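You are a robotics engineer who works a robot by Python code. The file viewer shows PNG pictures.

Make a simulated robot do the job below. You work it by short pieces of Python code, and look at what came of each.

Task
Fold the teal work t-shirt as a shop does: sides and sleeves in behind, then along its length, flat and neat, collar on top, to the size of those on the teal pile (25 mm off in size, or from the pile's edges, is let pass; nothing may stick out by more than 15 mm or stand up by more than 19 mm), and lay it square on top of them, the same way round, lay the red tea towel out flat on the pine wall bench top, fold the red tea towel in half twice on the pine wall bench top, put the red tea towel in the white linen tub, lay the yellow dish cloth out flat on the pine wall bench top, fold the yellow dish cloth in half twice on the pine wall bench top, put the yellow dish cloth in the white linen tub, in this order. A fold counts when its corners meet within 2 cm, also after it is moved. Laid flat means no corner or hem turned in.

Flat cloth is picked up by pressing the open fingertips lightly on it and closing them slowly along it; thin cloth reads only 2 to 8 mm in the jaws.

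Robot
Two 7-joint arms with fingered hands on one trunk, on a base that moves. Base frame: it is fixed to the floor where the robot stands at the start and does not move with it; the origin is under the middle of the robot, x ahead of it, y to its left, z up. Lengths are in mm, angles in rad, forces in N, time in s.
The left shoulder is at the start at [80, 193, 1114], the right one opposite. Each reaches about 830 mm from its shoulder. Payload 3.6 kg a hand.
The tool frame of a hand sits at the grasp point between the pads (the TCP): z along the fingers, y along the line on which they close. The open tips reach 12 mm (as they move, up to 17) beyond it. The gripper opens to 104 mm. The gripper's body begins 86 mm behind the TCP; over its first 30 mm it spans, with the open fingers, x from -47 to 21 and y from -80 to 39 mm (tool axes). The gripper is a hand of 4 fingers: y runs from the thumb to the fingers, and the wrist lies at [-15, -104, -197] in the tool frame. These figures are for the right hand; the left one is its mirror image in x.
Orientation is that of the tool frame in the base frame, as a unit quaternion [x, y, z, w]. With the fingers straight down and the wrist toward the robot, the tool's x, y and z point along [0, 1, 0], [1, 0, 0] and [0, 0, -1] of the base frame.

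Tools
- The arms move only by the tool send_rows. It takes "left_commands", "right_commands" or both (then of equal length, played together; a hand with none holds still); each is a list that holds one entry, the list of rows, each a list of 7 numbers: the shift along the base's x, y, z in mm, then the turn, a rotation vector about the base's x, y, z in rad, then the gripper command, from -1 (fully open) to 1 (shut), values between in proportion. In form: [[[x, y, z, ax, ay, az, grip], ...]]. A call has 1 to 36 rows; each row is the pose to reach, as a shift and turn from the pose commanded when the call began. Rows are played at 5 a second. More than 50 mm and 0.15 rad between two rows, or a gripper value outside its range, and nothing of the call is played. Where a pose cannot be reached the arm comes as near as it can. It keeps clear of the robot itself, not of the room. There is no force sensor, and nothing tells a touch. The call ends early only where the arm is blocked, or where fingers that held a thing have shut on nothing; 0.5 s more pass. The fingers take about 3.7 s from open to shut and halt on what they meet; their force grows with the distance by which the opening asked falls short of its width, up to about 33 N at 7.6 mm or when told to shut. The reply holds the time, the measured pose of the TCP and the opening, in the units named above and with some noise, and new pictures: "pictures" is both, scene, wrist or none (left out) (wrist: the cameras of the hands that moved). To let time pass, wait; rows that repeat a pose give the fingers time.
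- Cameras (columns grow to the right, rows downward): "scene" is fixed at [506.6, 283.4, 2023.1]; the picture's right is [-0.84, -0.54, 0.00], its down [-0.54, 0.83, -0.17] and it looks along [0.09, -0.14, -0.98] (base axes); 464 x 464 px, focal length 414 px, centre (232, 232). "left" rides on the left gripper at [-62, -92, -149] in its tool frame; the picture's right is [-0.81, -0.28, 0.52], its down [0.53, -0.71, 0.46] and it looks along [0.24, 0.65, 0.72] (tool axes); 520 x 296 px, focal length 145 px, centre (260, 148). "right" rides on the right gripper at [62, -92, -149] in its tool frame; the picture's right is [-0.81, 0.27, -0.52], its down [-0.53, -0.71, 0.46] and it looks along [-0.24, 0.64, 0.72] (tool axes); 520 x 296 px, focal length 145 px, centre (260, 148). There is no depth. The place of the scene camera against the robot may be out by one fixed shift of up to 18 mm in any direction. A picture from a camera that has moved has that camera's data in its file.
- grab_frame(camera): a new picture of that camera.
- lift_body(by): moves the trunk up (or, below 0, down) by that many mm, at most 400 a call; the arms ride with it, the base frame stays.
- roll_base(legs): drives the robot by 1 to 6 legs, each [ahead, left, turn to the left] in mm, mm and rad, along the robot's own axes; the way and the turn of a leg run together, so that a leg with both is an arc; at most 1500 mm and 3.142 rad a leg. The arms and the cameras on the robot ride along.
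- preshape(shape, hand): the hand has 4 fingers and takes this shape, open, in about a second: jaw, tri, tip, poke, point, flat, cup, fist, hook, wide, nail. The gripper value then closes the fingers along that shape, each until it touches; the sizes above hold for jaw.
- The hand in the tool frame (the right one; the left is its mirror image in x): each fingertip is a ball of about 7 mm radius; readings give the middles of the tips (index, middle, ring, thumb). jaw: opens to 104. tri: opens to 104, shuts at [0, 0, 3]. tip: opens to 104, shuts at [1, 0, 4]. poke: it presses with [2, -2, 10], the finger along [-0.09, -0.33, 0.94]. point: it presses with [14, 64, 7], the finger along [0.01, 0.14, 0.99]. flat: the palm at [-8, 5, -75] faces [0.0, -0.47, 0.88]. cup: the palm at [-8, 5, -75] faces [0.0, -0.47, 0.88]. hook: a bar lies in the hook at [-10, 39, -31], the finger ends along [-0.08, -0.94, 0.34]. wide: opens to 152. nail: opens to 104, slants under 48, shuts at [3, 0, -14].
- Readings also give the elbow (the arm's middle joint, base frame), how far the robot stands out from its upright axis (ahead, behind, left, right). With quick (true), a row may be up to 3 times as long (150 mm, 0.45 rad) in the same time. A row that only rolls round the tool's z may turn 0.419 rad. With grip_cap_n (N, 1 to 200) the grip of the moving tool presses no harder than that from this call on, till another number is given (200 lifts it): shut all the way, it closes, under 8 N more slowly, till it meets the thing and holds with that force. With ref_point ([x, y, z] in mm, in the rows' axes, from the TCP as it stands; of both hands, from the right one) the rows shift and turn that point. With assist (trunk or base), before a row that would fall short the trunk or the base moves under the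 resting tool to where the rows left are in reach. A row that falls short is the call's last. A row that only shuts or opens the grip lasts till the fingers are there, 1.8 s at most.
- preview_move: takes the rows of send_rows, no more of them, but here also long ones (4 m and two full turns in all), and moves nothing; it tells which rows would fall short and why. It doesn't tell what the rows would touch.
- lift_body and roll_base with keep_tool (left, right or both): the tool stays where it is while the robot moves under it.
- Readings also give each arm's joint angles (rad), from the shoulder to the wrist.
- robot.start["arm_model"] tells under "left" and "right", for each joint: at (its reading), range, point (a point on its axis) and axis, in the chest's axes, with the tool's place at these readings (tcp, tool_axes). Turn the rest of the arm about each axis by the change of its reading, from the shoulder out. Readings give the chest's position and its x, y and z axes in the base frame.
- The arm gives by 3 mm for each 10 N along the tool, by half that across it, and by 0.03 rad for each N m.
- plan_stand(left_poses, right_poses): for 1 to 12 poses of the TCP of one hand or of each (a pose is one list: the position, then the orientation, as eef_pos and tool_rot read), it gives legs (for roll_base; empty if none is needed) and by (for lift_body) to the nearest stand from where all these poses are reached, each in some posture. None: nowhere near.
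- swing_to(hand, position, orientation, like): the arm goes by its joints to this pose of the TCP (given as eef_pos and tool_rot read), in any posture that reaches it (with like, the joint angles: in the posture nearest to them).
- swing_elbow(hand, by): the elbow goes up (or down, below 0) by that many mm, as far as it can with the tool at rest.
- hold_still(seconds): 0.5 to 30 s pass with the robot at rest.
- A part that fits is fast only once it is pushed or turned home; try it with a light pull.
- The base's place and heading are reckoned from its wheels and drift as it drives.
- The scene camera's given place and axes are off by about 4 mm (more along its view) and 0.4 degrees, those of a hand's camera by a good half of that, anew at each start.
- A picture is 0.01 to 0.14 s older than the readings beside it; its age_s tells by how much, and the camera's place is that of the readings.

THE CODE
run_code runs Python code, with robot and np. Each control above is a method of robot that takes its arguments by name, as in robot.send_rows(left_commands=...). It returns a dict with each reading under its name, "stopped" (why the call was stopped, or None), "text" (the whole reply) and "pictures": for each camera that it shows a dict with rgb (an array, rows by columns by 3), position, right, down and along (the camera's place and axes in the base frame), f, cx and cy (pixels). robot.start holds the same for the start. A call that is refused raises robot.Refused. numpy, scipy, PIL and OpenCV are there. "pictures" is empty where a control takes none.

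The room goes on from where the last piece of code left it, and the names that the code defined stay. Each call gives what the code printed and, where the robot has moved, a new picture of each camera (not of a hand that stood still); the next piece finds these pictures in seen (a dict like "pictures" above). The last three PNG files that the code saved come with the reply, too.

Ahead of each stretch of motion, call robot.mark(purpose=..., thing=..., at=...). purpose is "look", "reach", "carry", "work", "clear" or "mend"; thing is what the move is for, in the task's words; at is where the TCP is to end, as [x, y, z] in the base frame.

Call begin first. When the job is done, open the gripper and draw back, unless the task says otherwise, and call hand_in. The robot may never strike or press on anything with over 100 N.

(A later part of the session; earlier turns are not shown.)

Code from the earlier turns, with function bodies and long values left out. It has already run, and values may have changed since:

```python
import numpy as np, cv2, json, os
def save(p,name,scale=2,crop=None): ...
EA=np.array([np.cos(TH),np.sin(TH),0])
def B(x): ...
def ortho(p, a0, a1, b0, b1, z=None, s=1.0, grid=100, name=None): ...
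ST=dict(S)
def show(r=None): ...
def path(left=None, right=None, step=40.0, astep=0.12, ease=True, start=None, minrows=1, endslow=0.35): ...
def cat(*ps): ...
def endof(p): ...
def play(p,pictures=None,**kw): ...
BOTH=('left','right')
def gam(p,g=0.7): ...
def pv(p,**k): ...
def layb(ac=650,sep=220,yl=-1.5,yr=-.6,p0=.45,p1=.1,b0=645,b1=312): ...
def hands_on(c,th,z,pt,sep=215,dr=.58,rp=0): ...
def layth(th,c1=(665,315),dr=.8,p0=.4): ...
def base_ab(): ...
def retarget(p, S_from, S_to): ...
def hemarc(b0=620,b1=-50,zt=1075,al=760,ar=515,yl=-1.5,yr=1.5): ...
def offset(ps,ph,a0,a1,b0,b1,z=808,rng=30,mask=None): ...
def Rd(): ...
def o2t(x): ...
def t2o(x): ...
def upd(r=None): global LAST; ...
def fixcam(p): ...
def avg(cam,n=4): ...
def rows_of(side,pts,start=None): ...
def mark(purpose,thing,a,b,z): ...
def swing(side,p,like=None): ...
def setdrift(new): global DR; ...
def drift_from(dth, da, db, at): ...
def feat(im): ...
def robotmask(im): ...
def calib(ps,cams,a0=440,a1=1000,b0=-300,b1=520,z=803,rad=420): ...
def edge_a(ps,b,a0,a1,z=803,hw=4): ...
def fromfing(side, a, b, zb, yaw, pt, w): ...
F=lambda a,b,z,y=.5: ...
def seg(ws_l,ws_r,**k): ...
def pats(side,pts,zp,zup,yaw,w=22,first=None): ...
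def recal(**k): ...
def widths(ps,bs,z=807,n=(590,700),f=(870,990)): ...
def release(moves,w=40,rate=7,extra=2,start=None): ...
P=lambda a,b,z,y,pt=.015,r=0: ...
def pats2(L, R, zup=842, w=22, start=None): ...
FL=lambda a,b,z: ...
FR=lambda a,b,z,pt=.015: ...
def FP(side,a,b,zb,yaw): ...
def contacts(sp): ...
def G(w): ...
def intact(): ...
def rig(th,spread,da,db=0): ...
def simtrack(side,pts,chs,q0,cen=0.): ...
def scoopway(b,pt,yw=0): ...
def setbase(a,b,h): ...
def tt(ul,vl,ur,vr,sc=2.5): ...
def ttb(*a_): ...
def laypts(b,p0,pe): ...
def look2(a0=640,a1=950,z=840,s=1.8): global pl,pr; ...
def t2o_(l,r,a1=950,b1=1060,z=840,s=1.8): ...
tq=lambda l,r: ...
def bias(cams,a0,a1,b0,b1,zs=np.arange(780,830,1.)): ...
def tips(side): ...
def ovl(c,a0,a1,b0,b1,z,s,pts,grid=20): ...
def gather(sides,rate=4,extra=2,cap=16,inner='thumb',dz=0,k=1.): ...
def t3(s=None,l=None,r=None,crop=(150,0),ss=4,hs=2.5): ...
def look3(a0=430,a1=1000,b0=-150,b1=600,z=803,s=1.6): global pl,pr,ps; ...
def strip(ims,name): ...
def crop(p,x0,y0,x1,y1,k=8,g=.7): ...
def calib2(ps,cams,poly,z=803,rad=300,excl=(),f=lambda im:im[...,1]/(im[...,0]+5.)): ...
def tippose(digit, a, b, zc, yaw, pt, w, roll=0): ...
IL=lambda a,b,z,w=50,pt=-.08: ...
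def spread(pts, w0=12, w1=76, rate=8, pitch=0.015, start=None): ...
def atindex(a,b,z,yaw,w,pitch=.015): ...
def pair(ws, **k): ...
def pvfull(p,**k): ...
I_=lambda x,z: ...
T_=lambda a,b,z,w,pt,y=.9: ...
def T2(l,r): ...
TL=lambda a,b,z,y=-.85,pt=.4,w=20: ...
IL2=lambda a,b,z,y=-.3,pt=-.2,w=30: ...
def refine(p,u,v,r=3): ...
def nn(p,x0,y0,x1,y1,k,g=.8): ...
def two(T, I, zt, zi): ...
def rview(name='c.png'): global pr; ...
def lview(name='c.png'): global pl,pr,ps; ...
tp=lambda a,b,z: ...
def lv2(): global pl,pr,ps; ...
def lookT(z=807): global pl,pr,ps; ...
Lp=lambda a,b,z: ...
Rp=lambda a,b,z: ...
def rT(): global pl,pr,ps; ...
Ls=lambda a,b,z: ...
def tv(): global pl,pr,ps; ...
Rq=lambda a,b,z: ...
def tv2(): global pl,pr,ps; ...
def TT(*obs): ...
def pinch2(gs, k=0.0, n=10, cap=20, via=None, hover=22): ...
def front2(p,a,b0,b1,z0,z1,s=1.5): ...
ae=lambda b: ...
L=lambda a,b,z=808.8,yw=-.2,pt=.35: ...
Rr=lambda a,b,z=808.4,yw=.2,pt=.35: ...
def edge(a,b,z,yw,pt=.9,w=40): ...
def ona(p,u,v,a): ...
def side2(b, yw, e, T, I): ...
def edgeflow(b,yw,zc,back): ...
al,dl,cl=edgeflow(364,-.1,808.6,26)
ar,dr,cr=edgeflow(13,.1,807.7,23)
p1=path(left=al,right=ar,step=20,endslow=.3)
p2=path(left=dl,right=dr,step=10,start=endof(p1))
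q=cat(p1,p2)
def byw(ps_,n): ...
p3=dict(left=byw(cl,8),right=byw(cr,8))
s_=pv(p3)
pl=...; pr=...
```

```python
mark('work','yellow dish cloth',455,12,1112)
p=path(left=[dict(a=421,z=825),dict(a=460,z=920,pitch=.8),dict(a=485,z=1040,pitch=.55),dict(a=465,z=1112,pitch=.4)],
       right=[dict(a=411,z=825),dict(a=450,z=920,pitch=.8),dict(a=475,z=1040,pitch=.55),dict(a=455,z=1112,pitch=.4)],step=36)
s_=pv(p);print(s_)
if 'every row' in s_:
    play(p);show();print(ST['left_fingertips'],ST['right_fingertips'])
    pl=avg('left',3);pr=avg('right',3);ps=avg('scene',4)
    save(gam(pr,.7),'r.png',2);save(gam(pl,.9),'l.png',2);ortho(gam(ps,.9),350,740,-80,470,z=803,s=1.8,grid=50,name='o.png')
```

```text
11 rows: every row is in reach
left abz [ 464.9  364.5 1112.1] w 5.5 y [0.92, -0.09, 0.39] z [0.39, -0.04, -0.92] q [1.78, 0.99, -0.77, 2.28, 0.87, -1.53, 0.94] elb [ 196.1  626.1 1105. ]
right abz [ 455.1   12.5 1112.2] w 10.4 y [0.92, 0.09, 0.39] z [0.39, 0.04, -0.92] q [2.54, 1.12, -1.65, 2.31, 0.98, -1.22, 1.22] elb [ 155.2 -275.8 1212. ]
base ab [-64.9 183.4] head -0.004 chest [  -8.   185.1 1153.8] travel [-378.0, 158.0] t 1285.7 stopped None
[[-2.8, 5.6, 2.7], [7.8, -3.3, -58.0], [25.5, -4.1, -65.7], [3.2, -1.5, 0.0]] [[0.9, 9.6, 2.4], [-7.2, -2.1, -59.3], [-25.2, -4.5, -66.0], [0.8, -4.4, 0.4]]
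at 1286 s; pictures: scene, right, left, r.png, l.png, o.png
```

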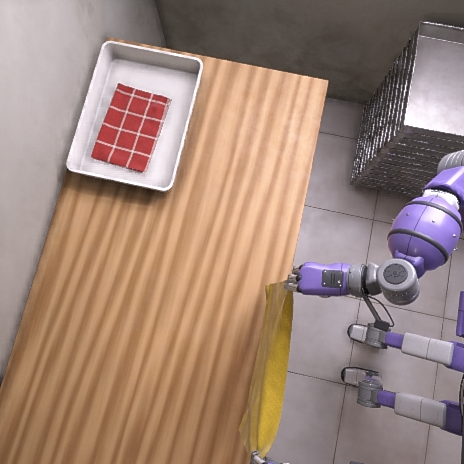

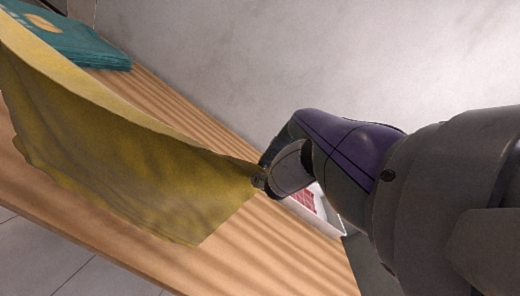

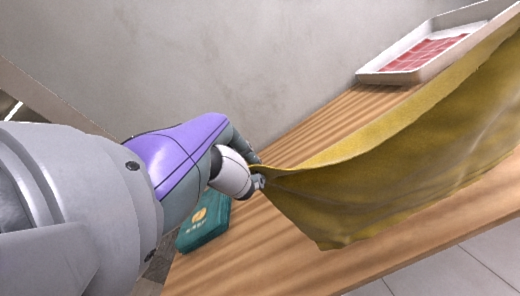

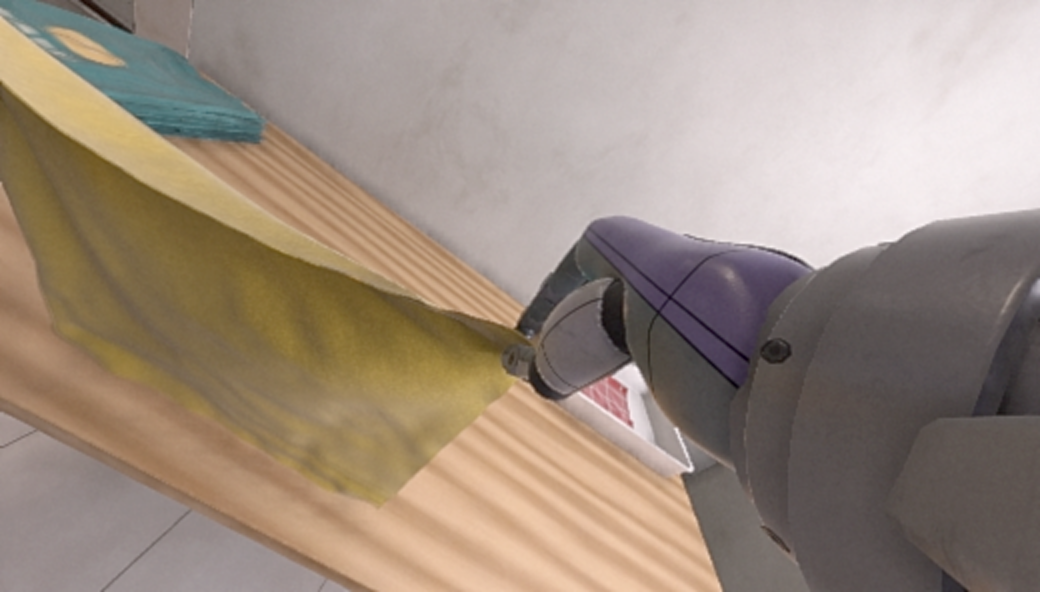

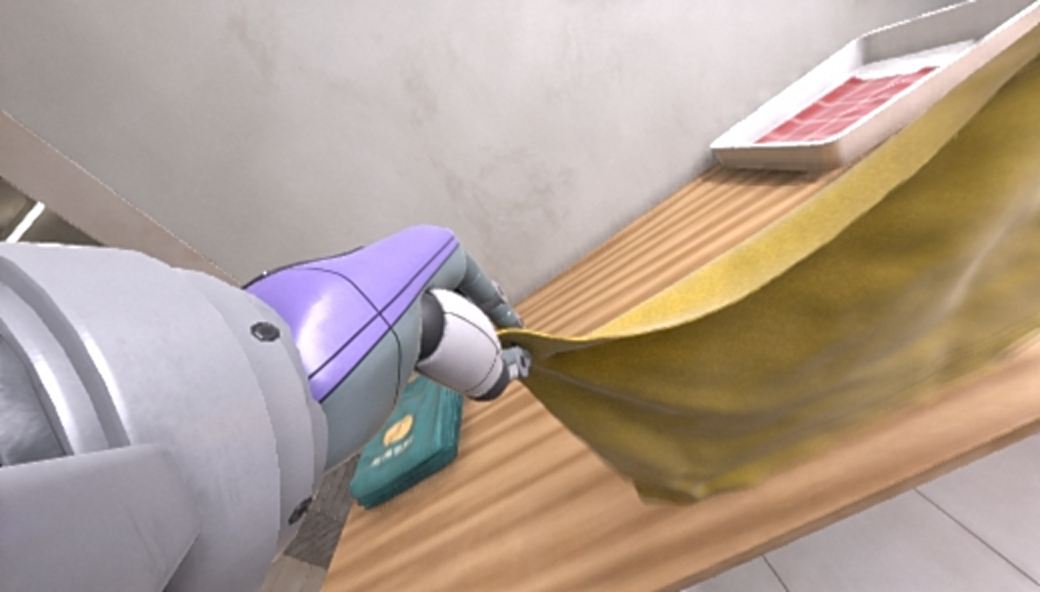

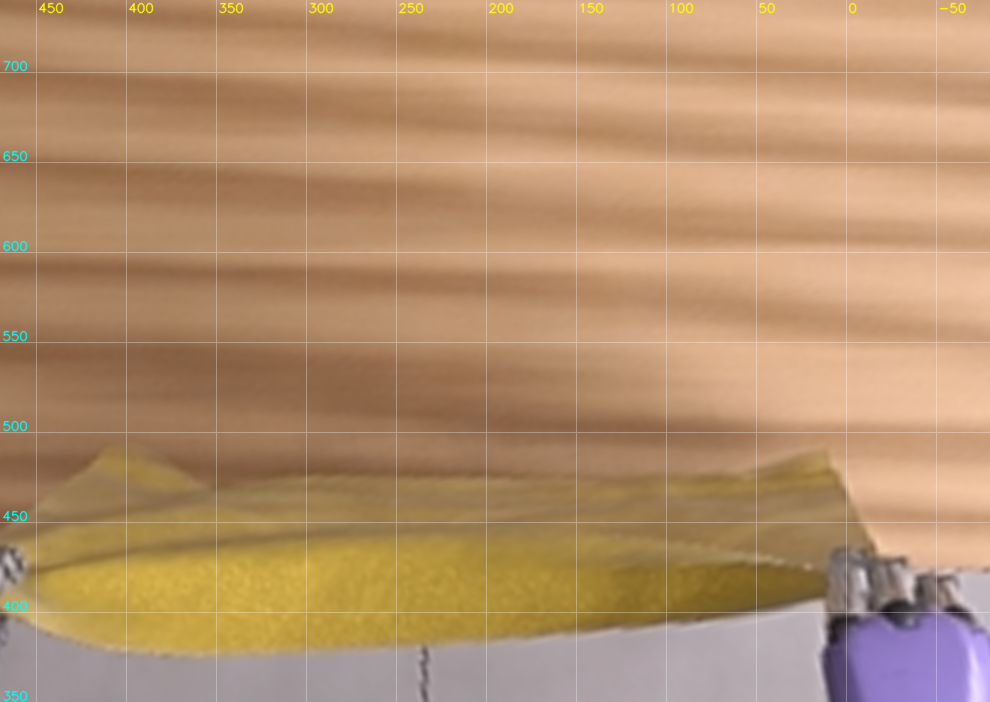

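```python
wp=[(400,1100,.15),(388,1058,.08),(470,1035,.15),(570,995,.2),(645,951,.2),(622,928,.1),(575,905,.05),(545,882,.05)]
p=path(left=[dict(a=a+10,z=z,pitch=pt) for a,z,pt in wp],right=[dict(a=a,z=z,pitch=pt) for a,z,pt in wp],step=30)
s_=pv(p);print(s_)
if 'every row' in s_:
    mark('work','yellow dish cloth',545,12,882);play(p);show()
    pl=avg('left',4);pr=avg('right',4);ps=avg('scene',4)
    strip([cv2.resize(gam(pl,.9)['rgb'],None,fx=1.8,fy=1.8),cv2.resize(gam(pr,.7)['rgb'],None,fx=1.8,fy=1.8)],'a.png');ortho(gam(ps,.9),380,700,-80,470,z=803,s=2,grid=50,name='o.png')
    strip([ortho(gam(pl,.9),410,620,200,420,z=802,s=4,grid=20),ortho(gam(pr,.7),410,620,-40,180,z=802,s=4,grid=20)],'b.png')
```

```text
19 rows: every row is in reach
left abz [555.1 365.1 882.1] w 5.5 y [0.99, -0.1, 0.05] z [0.05, -0.01, -1.0] q [1.51, 0.76, -0.98, 1.7, 0.74, -1.23, 0.72] elb [ 222.7  573.7 1026. ]
right abz [545.8  12.7 882.5] w 10.4 y [0.99, 0.1, 0.05] z [0.05, 0.0, -1.0] q [2.12, 0.82, -1.84, 1.74, 0.92, -0.91, 1.11] elb [ 240.9 -216.5 1145. ]
base ab [-64.9 183.4] head -0.004 chest [  -8.5  185.2 1155.8] travel [-378.0, 158.0] t 1293.1 stopped None
at 1293 s; pictures: scene, right, left, a.png, o.png, b.png
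```

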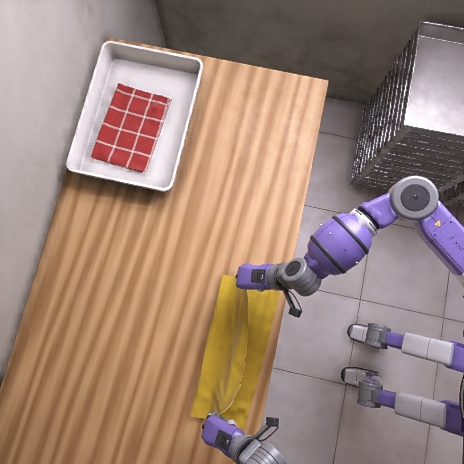

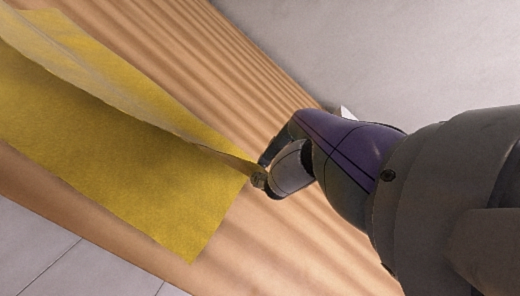

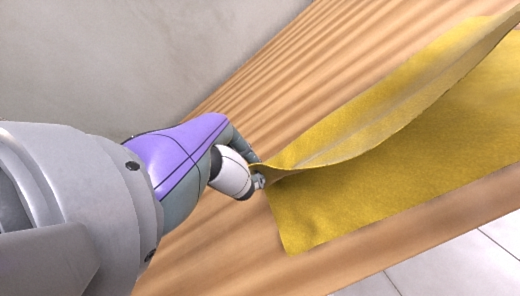

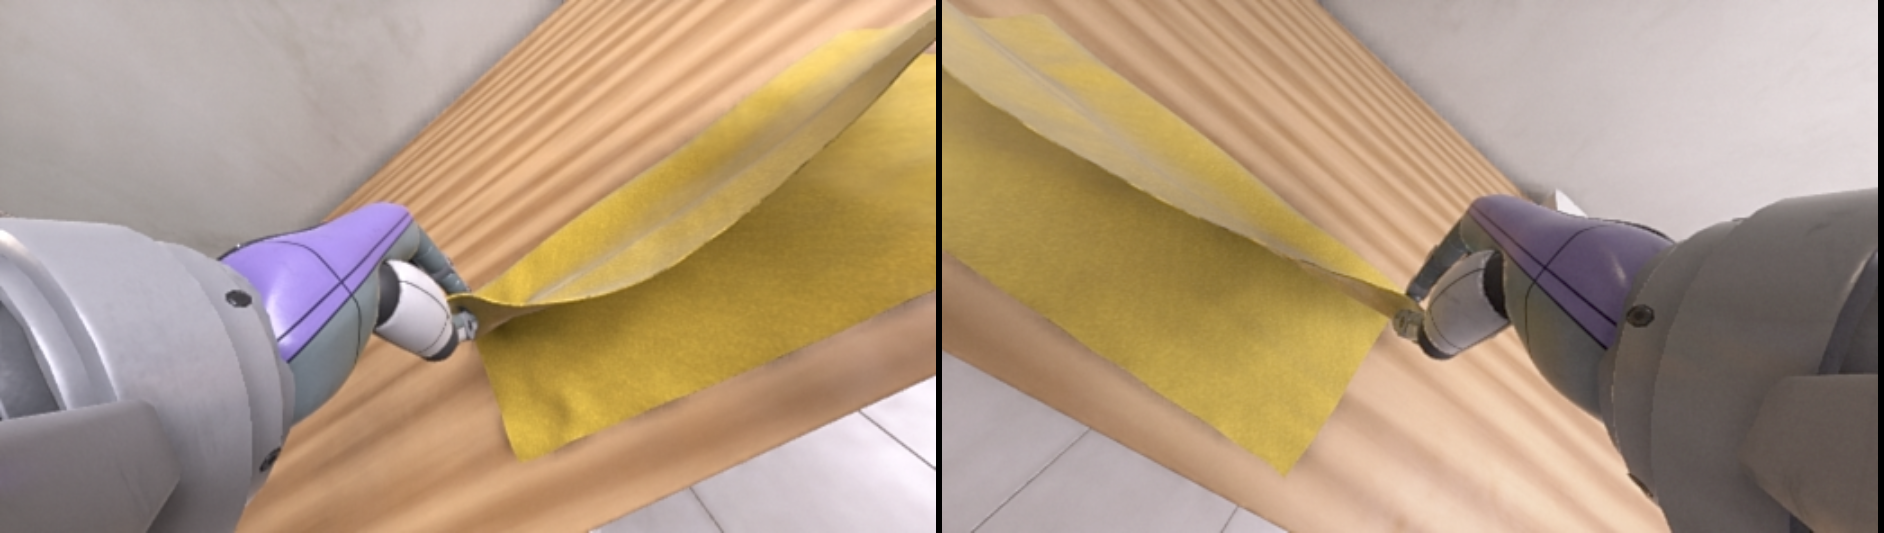

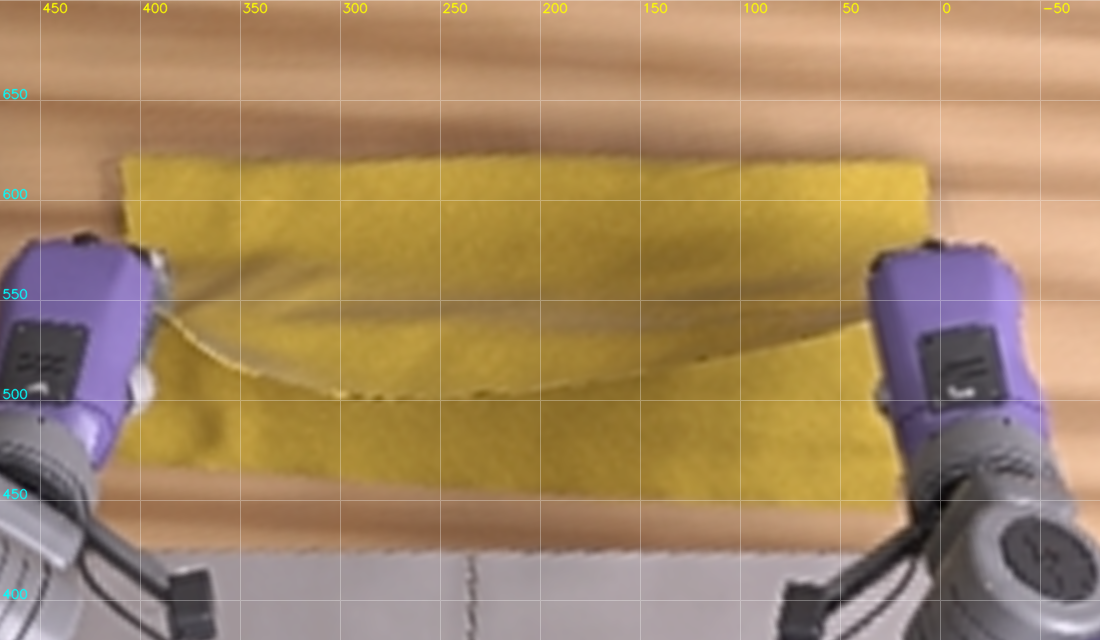

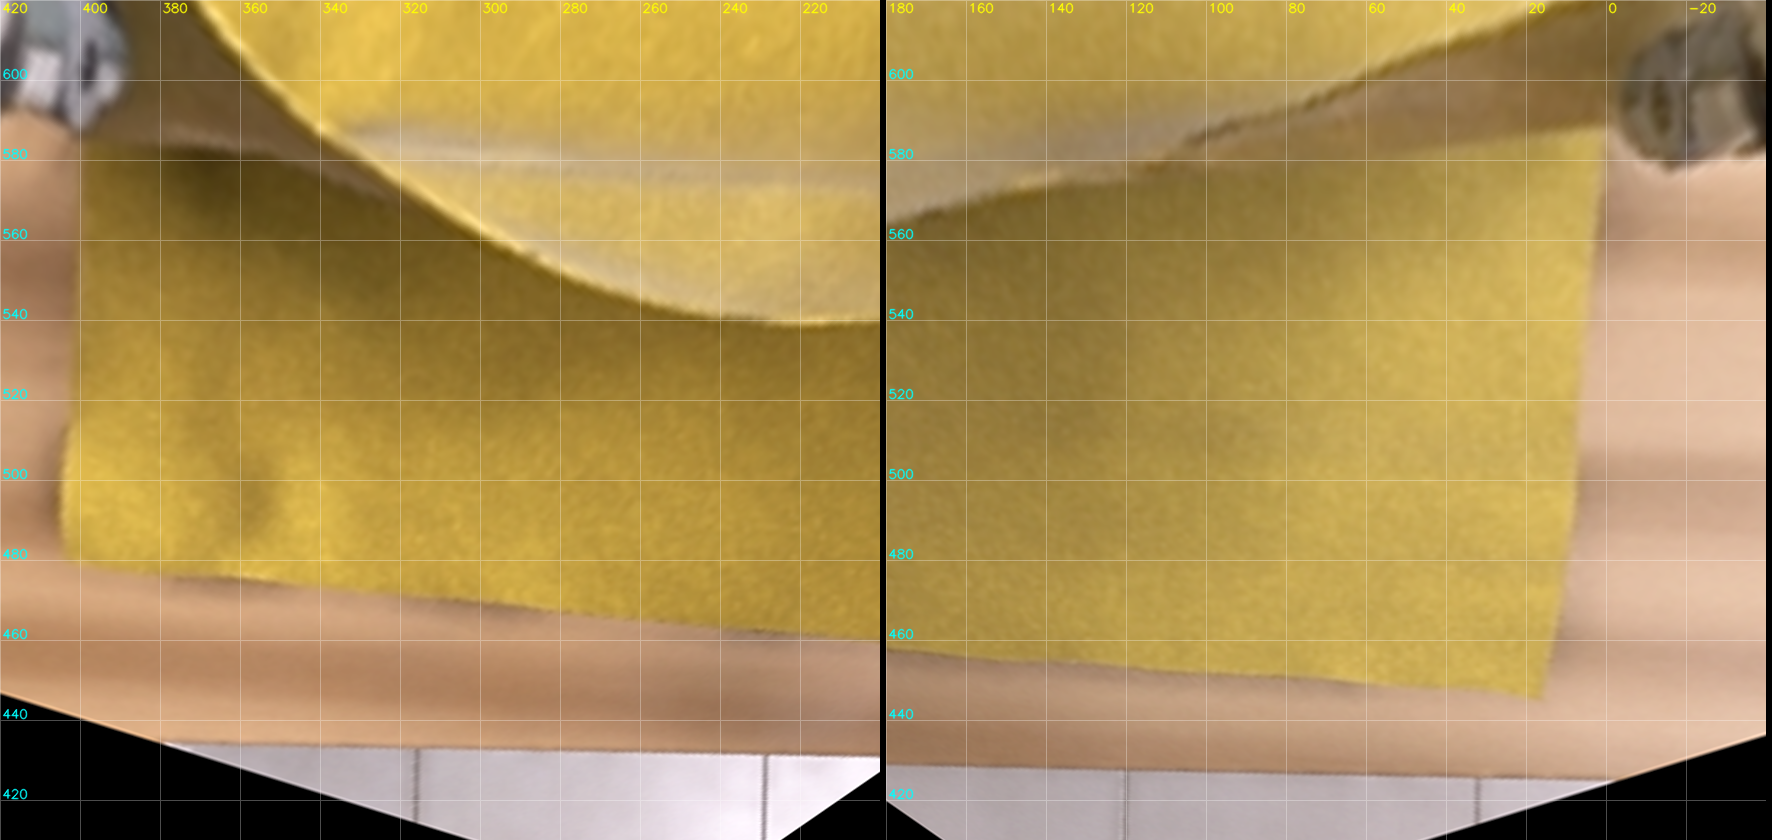

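```python
p=path(left=[dict(a=528,b=374,z=850,pitch=.25,yaw=-.1),dict(a=513,b=378,z=819,pitch=.47)],right=[dict(a=500,b=23,z=852,pitch=.25,yaw=0),dict(a=474,b=29,z=819,pitch=.47,yaw=-.05)],step=18)
s_=pv(p);print(s_)
if 'every row' in s_:
    mark('work','yellow dish cloth',474,29,819);play(p);show()
    pl=avg('left',4);pr=avg('right',4)
    strip([nn(pl,220,110,400,260,5,.9),nn(pr,130,110,310,260,5,.7)],'a.png')
    strip([ortho(gam(pl,.9),420,620,220,440,z=802,s=4,grid=20),ortho(gam(pr,.7),410,610,-30,190,z=802,s=4,grid=20)],'b.png')
```

```text
8 rows: every row is in reach
left abz [512.7 377.7 819.6] w 5.2 y [0.89, -0.09, 0.45] z [0.45, -0.05, -0.89] q [1.05, 0.93, -0.94, 1.98, -0.02, -0.84, 1.18] elb [128.8 613.7 977. ]
right abz [475.   29.5 819.8] w 10.1 y [0.89, -0.05, 0.45] z [0.45, -0.02, -0.89] q [1.77, 0.87, -1.91, 2.11, -0.12, -1.28, 1.85] elb [ 214.6 -230.3 1066. ]
base ab [-64.9 183.4] head -0.004 chest [  -8.3  185.2 1154.7] travel [-378.0, 158.0] t 1295.1 stopped None
at 1295 s; pictures: scene, right, left, a.png, b.png
```

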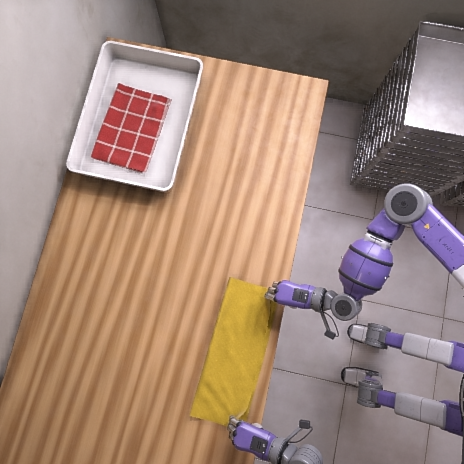

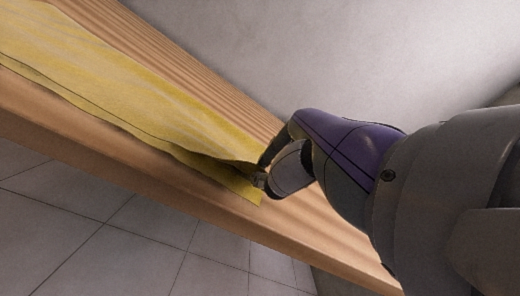

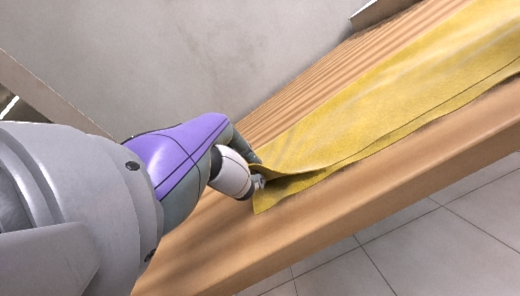

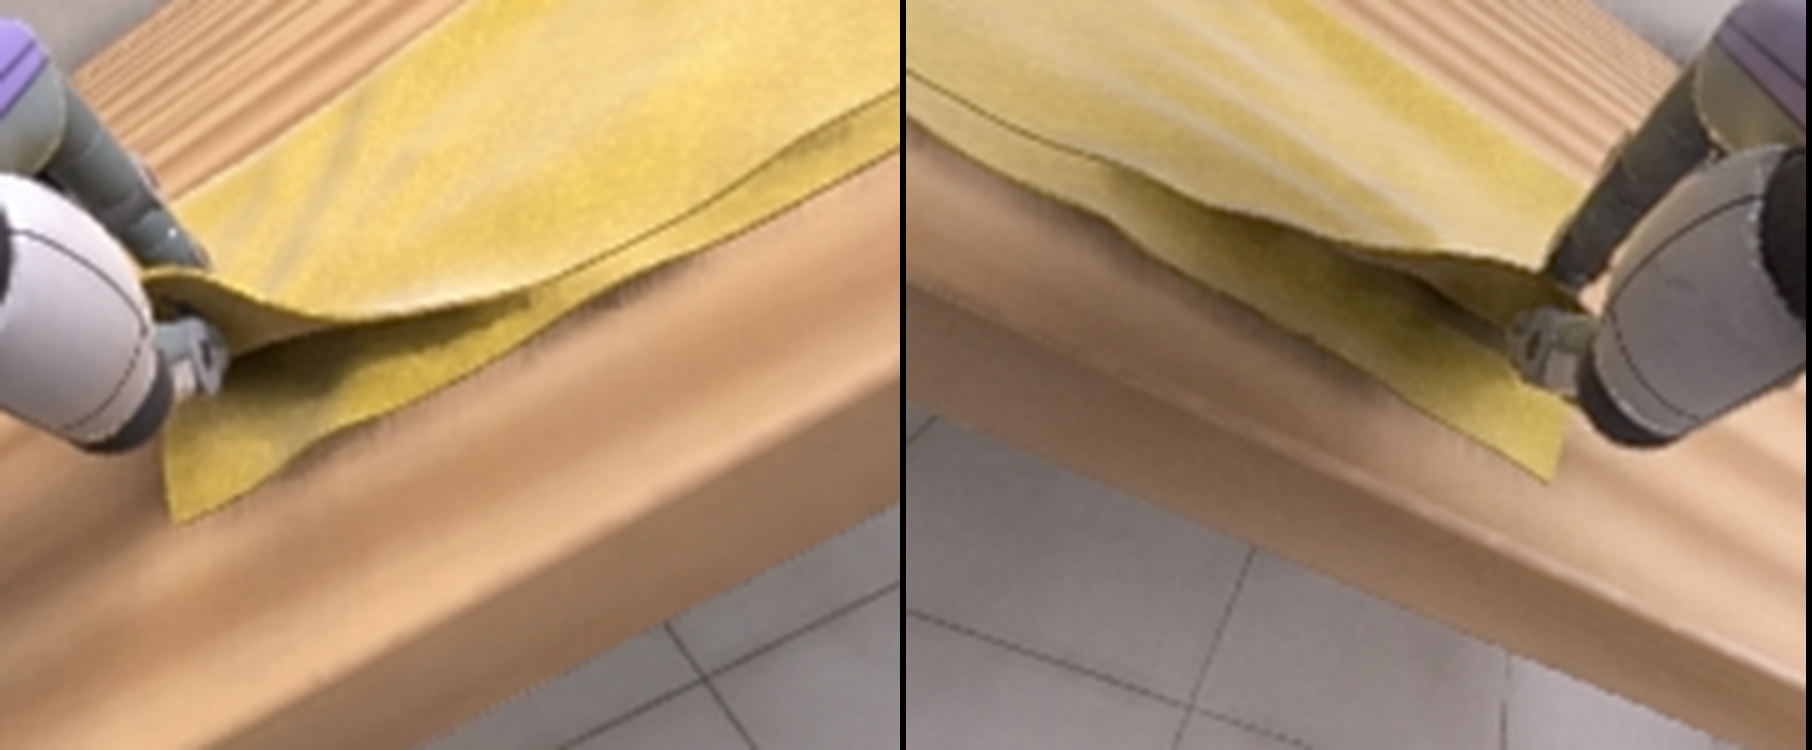

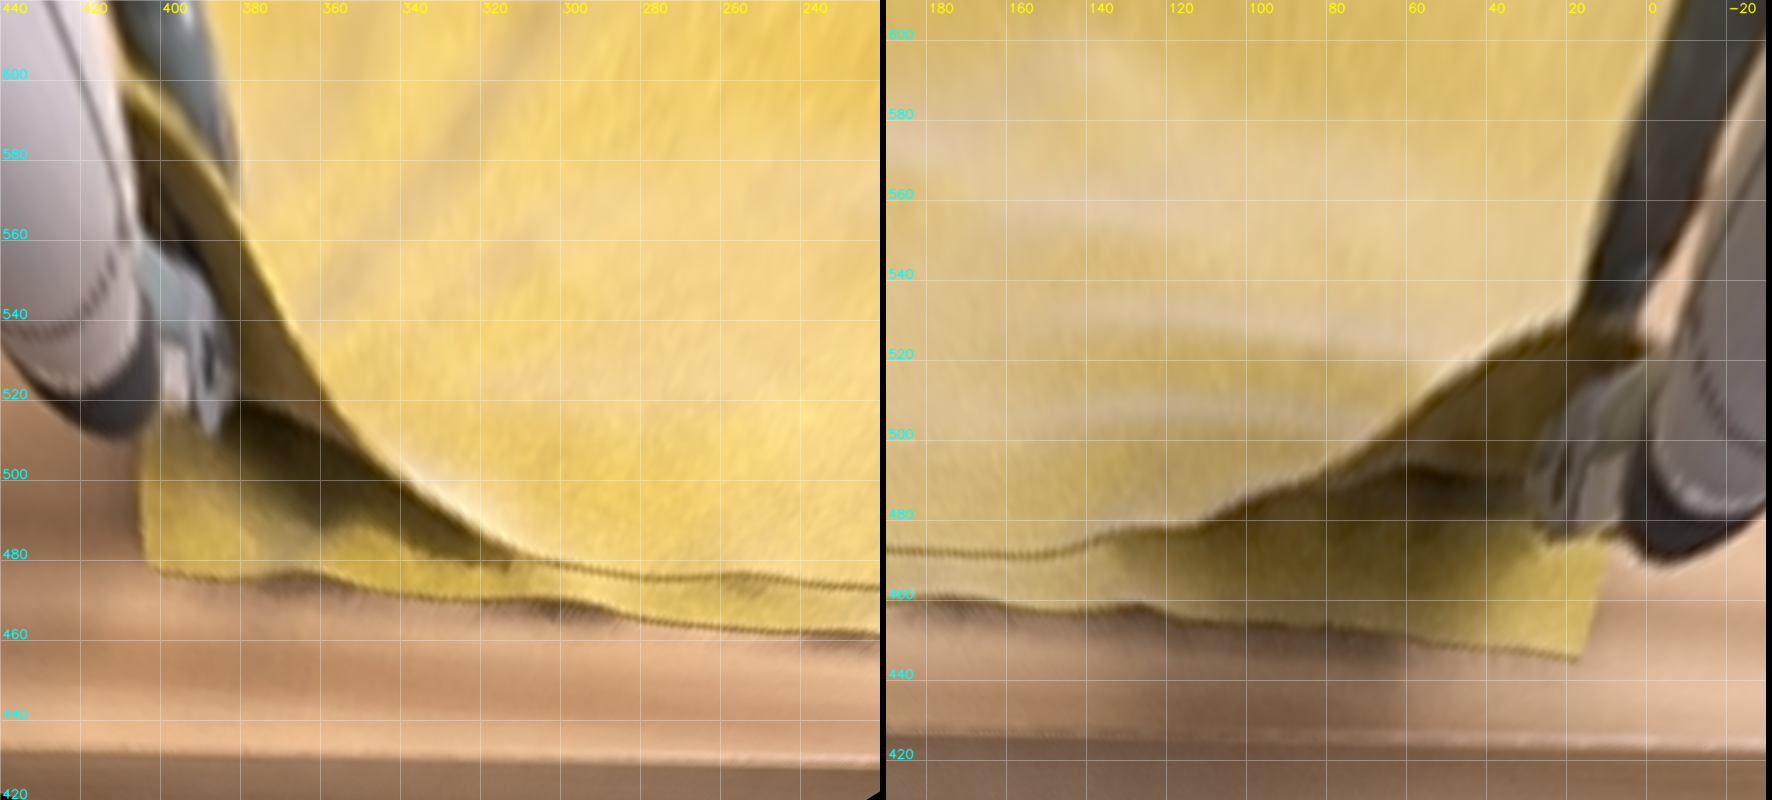

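```python
p1=path(left=[dict(a=506,z=818.5)],right=[dict(a=465,z=818.5)],step=6)
e=endof(p1)
p2=release({s:dict(a=e[s][0]+9,z=e[s][2]+5.5) for s in BOTH},w=24,rate=6,extra=1,start=e)
e=endof(p2)
p3=path(left=[dict(a=e['left'][0]-25,z=826),dict(a=e['left'][0]-52,z=836),dict(a=e['left'][0]-45,b=385,z=862,pitch=.3)],right=[dict(a=e['right'][0]-25,z=826),dict(a=e['right'][0]-50,z=836),dict(a=e['right'][0]-30,b=20,z=862,pitch=.3)],step=14,start=e)
q=cat(p1,p2,p3);s_=pv(q);print(s_)
if 'every row' in s_:
    play(p1);mark('clear','yellow dish cloth',*endof(q)['right'][:3]);play(cat(p2,p3));show()
    pl=avg('left',6);pr=avg('right',6);ps=avg('scene',6)
    strip([nn(pl,220,80,440,240,4.2,.9),nn(pr,90,80,310,240,4.2,.7)],'a.png')
    strip([ortho(gam(pl,.9),420,660,220,440,z=803,s=4,grid=20),ortho(gam(pr,.7),410,650,-30,190,z=803,s=4,grid=20)],'b.png')
    ortho(gam(ps,.9),380,700,-80,470,z=803,s=2.4,grid=50,name='o.png')
```

```text
17 rows: every row is in reach
left abz [470.2 384.7 862. ] w 24.4 y [0.95, -0.1, 0.29] z [0.29, -0.03, -0.96] q [1.16, 1.05, -0.93, 2.17, 0.33, -1.06, 1.05] elb [ 128.8  637.5 1015. ]
right abz [444.7  19.5 861.9] w 25.0 y [0.95, -0.05, 0.3] z [0.29, -0.01, -0.96] q [1.9, 0.98, -1.83, 2.28, 0.22, -1.29, 1.68] elb [ 199.6 -252.2 1099. ]
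base ab [-64.9 183.4] head -0.004 chest [  -8.2  185.2 1154.1] travel [-378.0, 158.0] t 1300.3 stopped None
at 1300 s; pictures: scene, right, left, a.png, b.png, o.png
```

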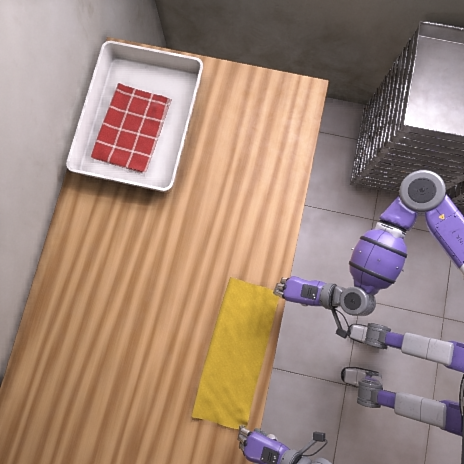

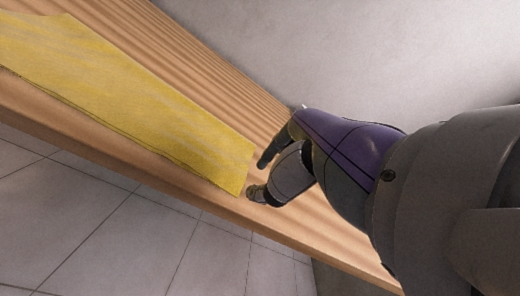

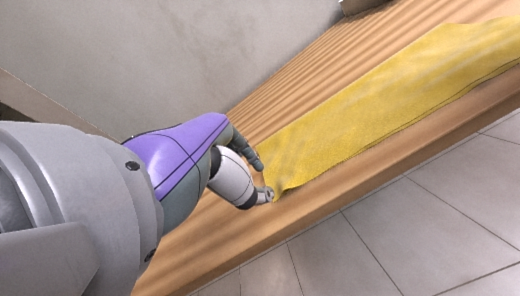

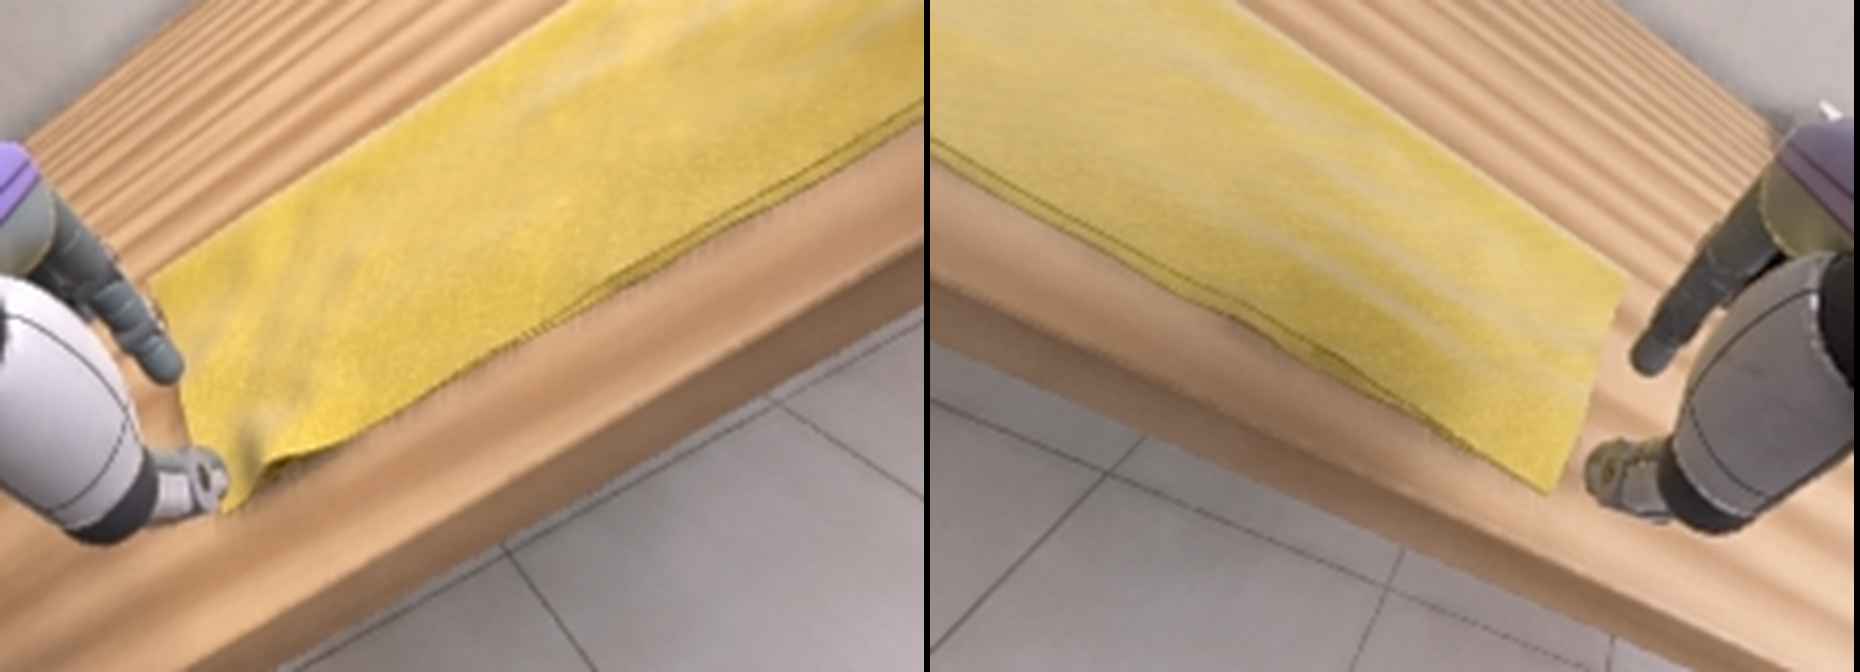

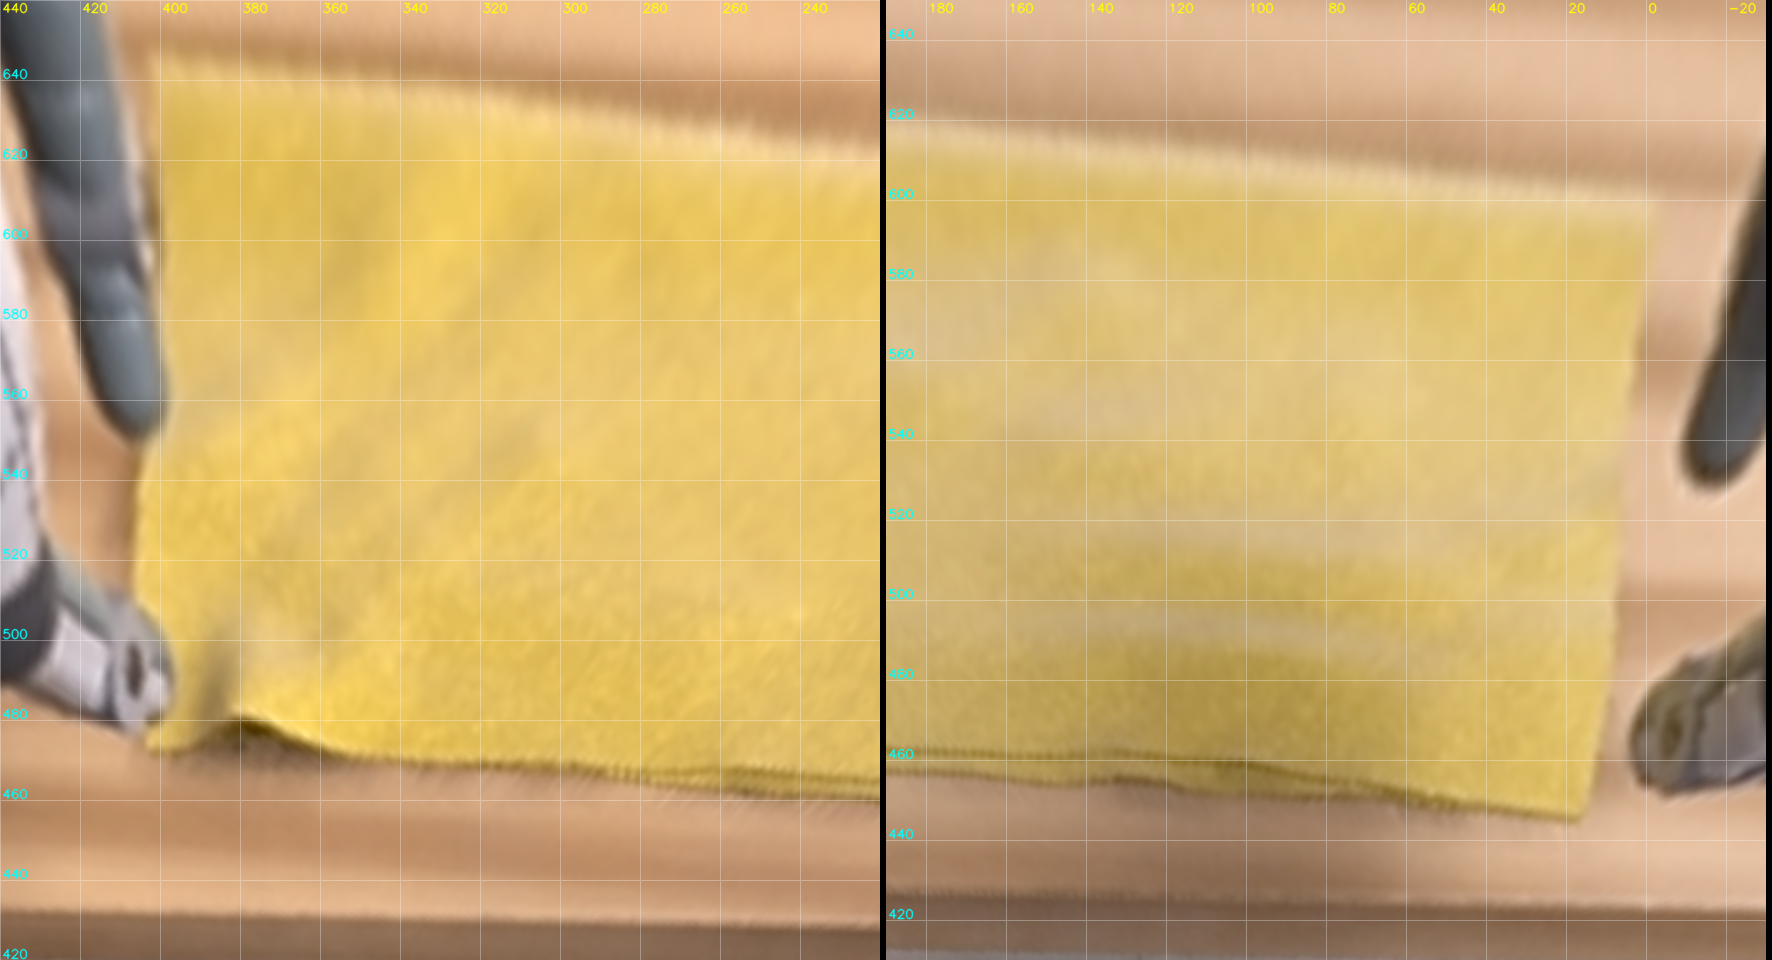

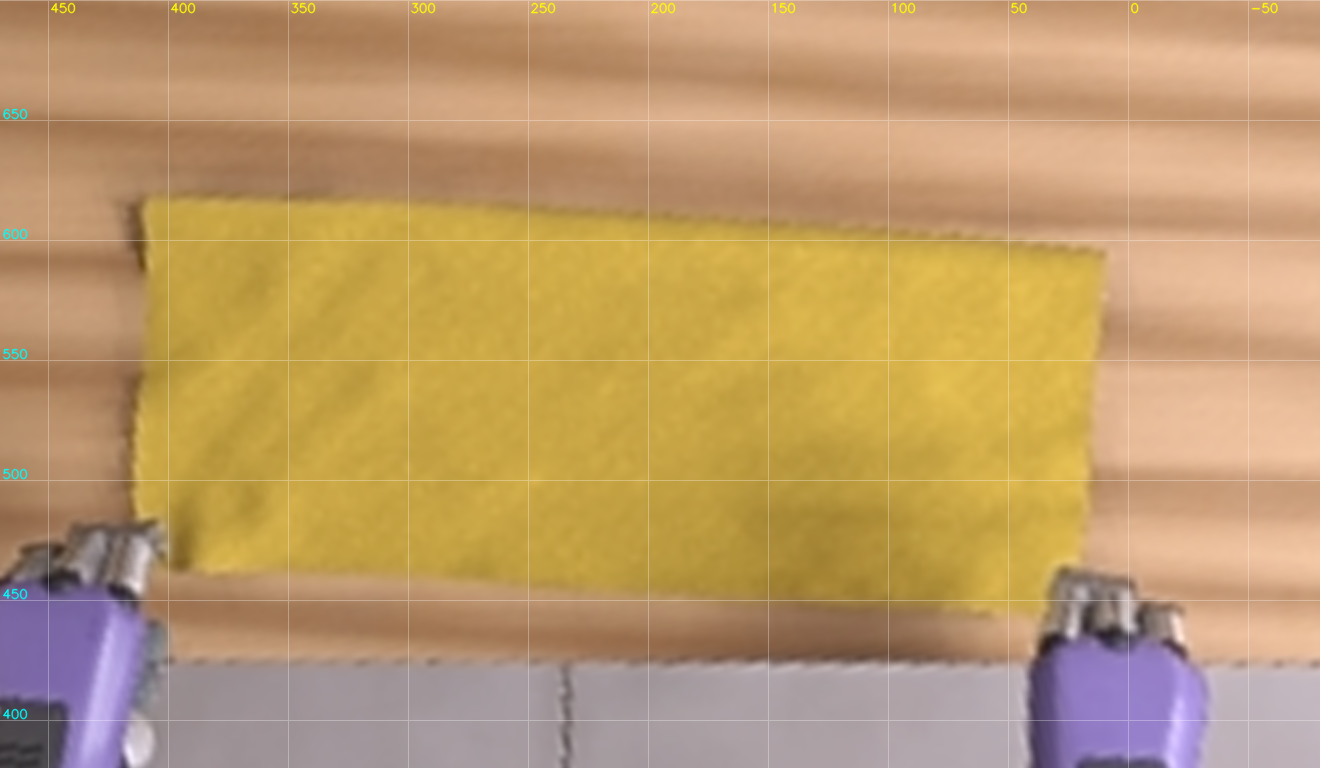

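```python
upd(robot.hold_still(seconds=.5))
def stripat(f):
    psi=1.485+(-0.027-1.485)*f;u=np.array([np.cos(psi),np.sin(psi)]);v=np.array([-u[1],u[0]])
    Oa=np.interp(f,[0,.15,.85,1],[6.3,4,4,0])+435+80*abs(np.sin(psi))*(1 if psi>0 else 0);Cb=201+(182-201)*f
    return np.array([Oa,Cb-195*u[1]]),u,v
wl=[];wr=[]
for f in np.linspace(0,1,9):
    O,u,v=stripat(f);a=O+(255+2*min(1,f*4))*u+50*v;b=O+38*u-48*v
    wl.append(tippose('thumb',a[0],a[1],810.3,.3-.85*f,.35+.12*f,24));wr.append(tippose('thumb',b[0],b[1],809.9,.95-.6*f,.33,24))
print(np.round(wl,1)[:,:3].tolist(),np.round(wr,1)[:,:3].tolist())
hv=lambda g,d:tuple(np.array(g)+[0,0,d,0,0,0,0])
p1=path(left=[hv(wl[0],22),wl[0]],right=[hv(wr[0],22),wr[0]],step=32,endslow=.2)
p2=path(left=wl[1:],right=wr[1:],step=20,start=endof(p1))
q=cat(p1,p2);s_=pv(q);print(s_)
```

```text
[[509.8, 270.2, 819.7], [554.8, 274.3, 819.9], [598.0, 275.6, 820.2], [636.0, 273.2, 820.5], [667.5, 268.0, 820.7], [691.2, 260.0, 821.0], [706.3, 249.5, 821.2], [711.7, 236.7, 821.5], [707.1, 221.8, 821.7]] [[582.4, 54.9, 818.9], [584.3, 48.1, 818.9], [582.8, 47.1, 818.9], [577.0, 51.8, 818.9], [566.7, 61.8, 818.9], [552.3, 76.9, 818.9], [534.3, 96.2, 818.9], [512.6, 119.0, 818.9], [488.3, 144.3, 818.9]]
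28 rows: every row is in reach
at 1301 s; pictures: scene
```

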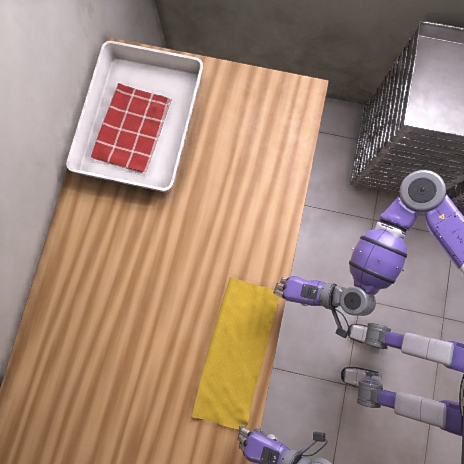

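```python
wl=[];wr=[]
for f in np.linspace(0,1,9):
    O,u,v=stripat(f);a=O+(255+2*min(1,f*4))*u-22*v;b=O+30*u-12*v
    wl.append(tippose('thumb',a[0],a[1],810.3,0-.8*f,.35+.12*f,24));wr.append(tippose('thumb',b[0],b[1],809.9,.8-.55*f,.33,24))
print(np.round(wl,0)[:,:2].tolist())
p1=path(left=[hv(wl[0],22),wl[0]],right=[hv(wr[0],22),wr[0]],step=32,endslow=.2)
p2=path(left=wl[1:],right=wr[1:],step=20,start=endof(p1))
q=cat(p1,p2);s_=pv(q);print(s_)
if 'every row' in s_:
    mark('work','yellow dish cloth',*wr[-1][:3]);play(q);show();print(tips('left'),tips('right'))
    pl=avg('left',3);pr=avg('right',3);ps=avg('scene',4)
    ortho(gam(ps,.9),380,880,-30,450,z=803,s=2,grid=50,name='o.png');save(gam(pr,.7),'r.png',2);save(gam(pl,.9),'l.png',2)
```

```text
[[582.0, 259.0], [624.0, 250.0], [662.0, 238.0], [692.0, 225.0], [714.0, 210.0], [727.0, 194.0], [729.0, 178.0], [721.0, 162.0], [703.0, 147.0]]
26 rows: left hand would fall short: row 21, 22, 23, 24, 25, 26 (row 21: the arm is stretched; short by 10.0 mm and 0.07 rad; the last pose is in reach with the trunk moved by -150.0 mm; with assist the robot looks for a place from which t
at 1301 s; pictures: scene
```

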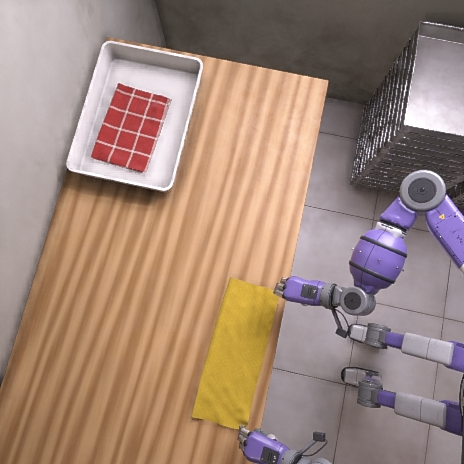

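```python
def stripat(f):
    psi=1.485+(-0.027-1.485)*f;u=np.array([np.cos(psi),np.sin(psi)]);v=np.array([-u[1],u[0]])
    Oa=np.interp(f,[0,.15,.85,1],[6.3,0,-4,0])+435+80*abs(np.sin(psi))*(1 if psi>0 else 0);Cb=201+(205-201)*f
    return np.array([Oa,Cb-195*u[1]]),u,v
for sL,yL in ((240,-.7),(230,-.6),(220,-.6)):
    wl=[];wr=[]
    for f in np.linspace(0,1,9):
        O,u,v=stripat(f);a=O+(sL+2*min(1,f*4))*u-8*v;b=O+24*u-22*v
        wl.append(tippose('thumb',a[0],a[1],810.3,yL*f,.38+.12*f,24));wr.append(tippose('thumb',b[0],b[1],809.9,.8-.6*f,.3,24))
    p1=path(left=[hv(wl[0],22),wl[0]],right=[hv(wr[0],22),wr[0]],step=32,endslow=.2)
    p2=path(left=wl[1:],right=wr[1:],step=20,start=endof(p1))
    q=cat(p1,p2);s_=pv(q);print(sL,s_)
    if 'every row' in s_:break
if 'every row' in s_:
    mark('work','yellow dish cloth',*wr[-1][:3]);play(q);show();print(tips('left'),tips('right'))
    pl=avg('left',3);pr=avg('right',3);ps=avg('scene',4)
    ortho(gam(ps,.9),380,880,-30,450,z=803,s=2,grid=50,name='o.png');save(gam(pr,.7),'r.png',2);save(gam(pl,.9),'l.png',2)
```

```text
240 26 rows: every row is in reach
left abz [689.2 185.6 823.5] w 25.7 y [0.67, -0.57, 0.48] z [0.37, -0.31, -0.88] q [1.64, 0.21, -1.24, 0.68, 1.91, -0.32, -0.87] elb [ 293.9  414.6 1018. ]
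right abz [476.5 191.1 819.7] w 25.2 y [0.94, 0.19, 0.3] z [0.29, 0.06, -0.95] q [1.63, 0.51, -1.6, 1.93, 0.15, -1.25, 1.46] elb [ 263.1 -135.4 1016. ]
base ab [-64.9 183.4] head -0.004 chest [  -8.7  185.2 1155.4] travel [-378.0, 158.0] t 1306.5 stopped None
[[704.0, 172.9, 828.8], [677.1, 195.6, 811.8]] [[495.7, 194.8, 822.2], [458.2, 187.7, 810.8]]
at 1306 s; pictures: scene, right, left, o.png, r.png, l.png
```

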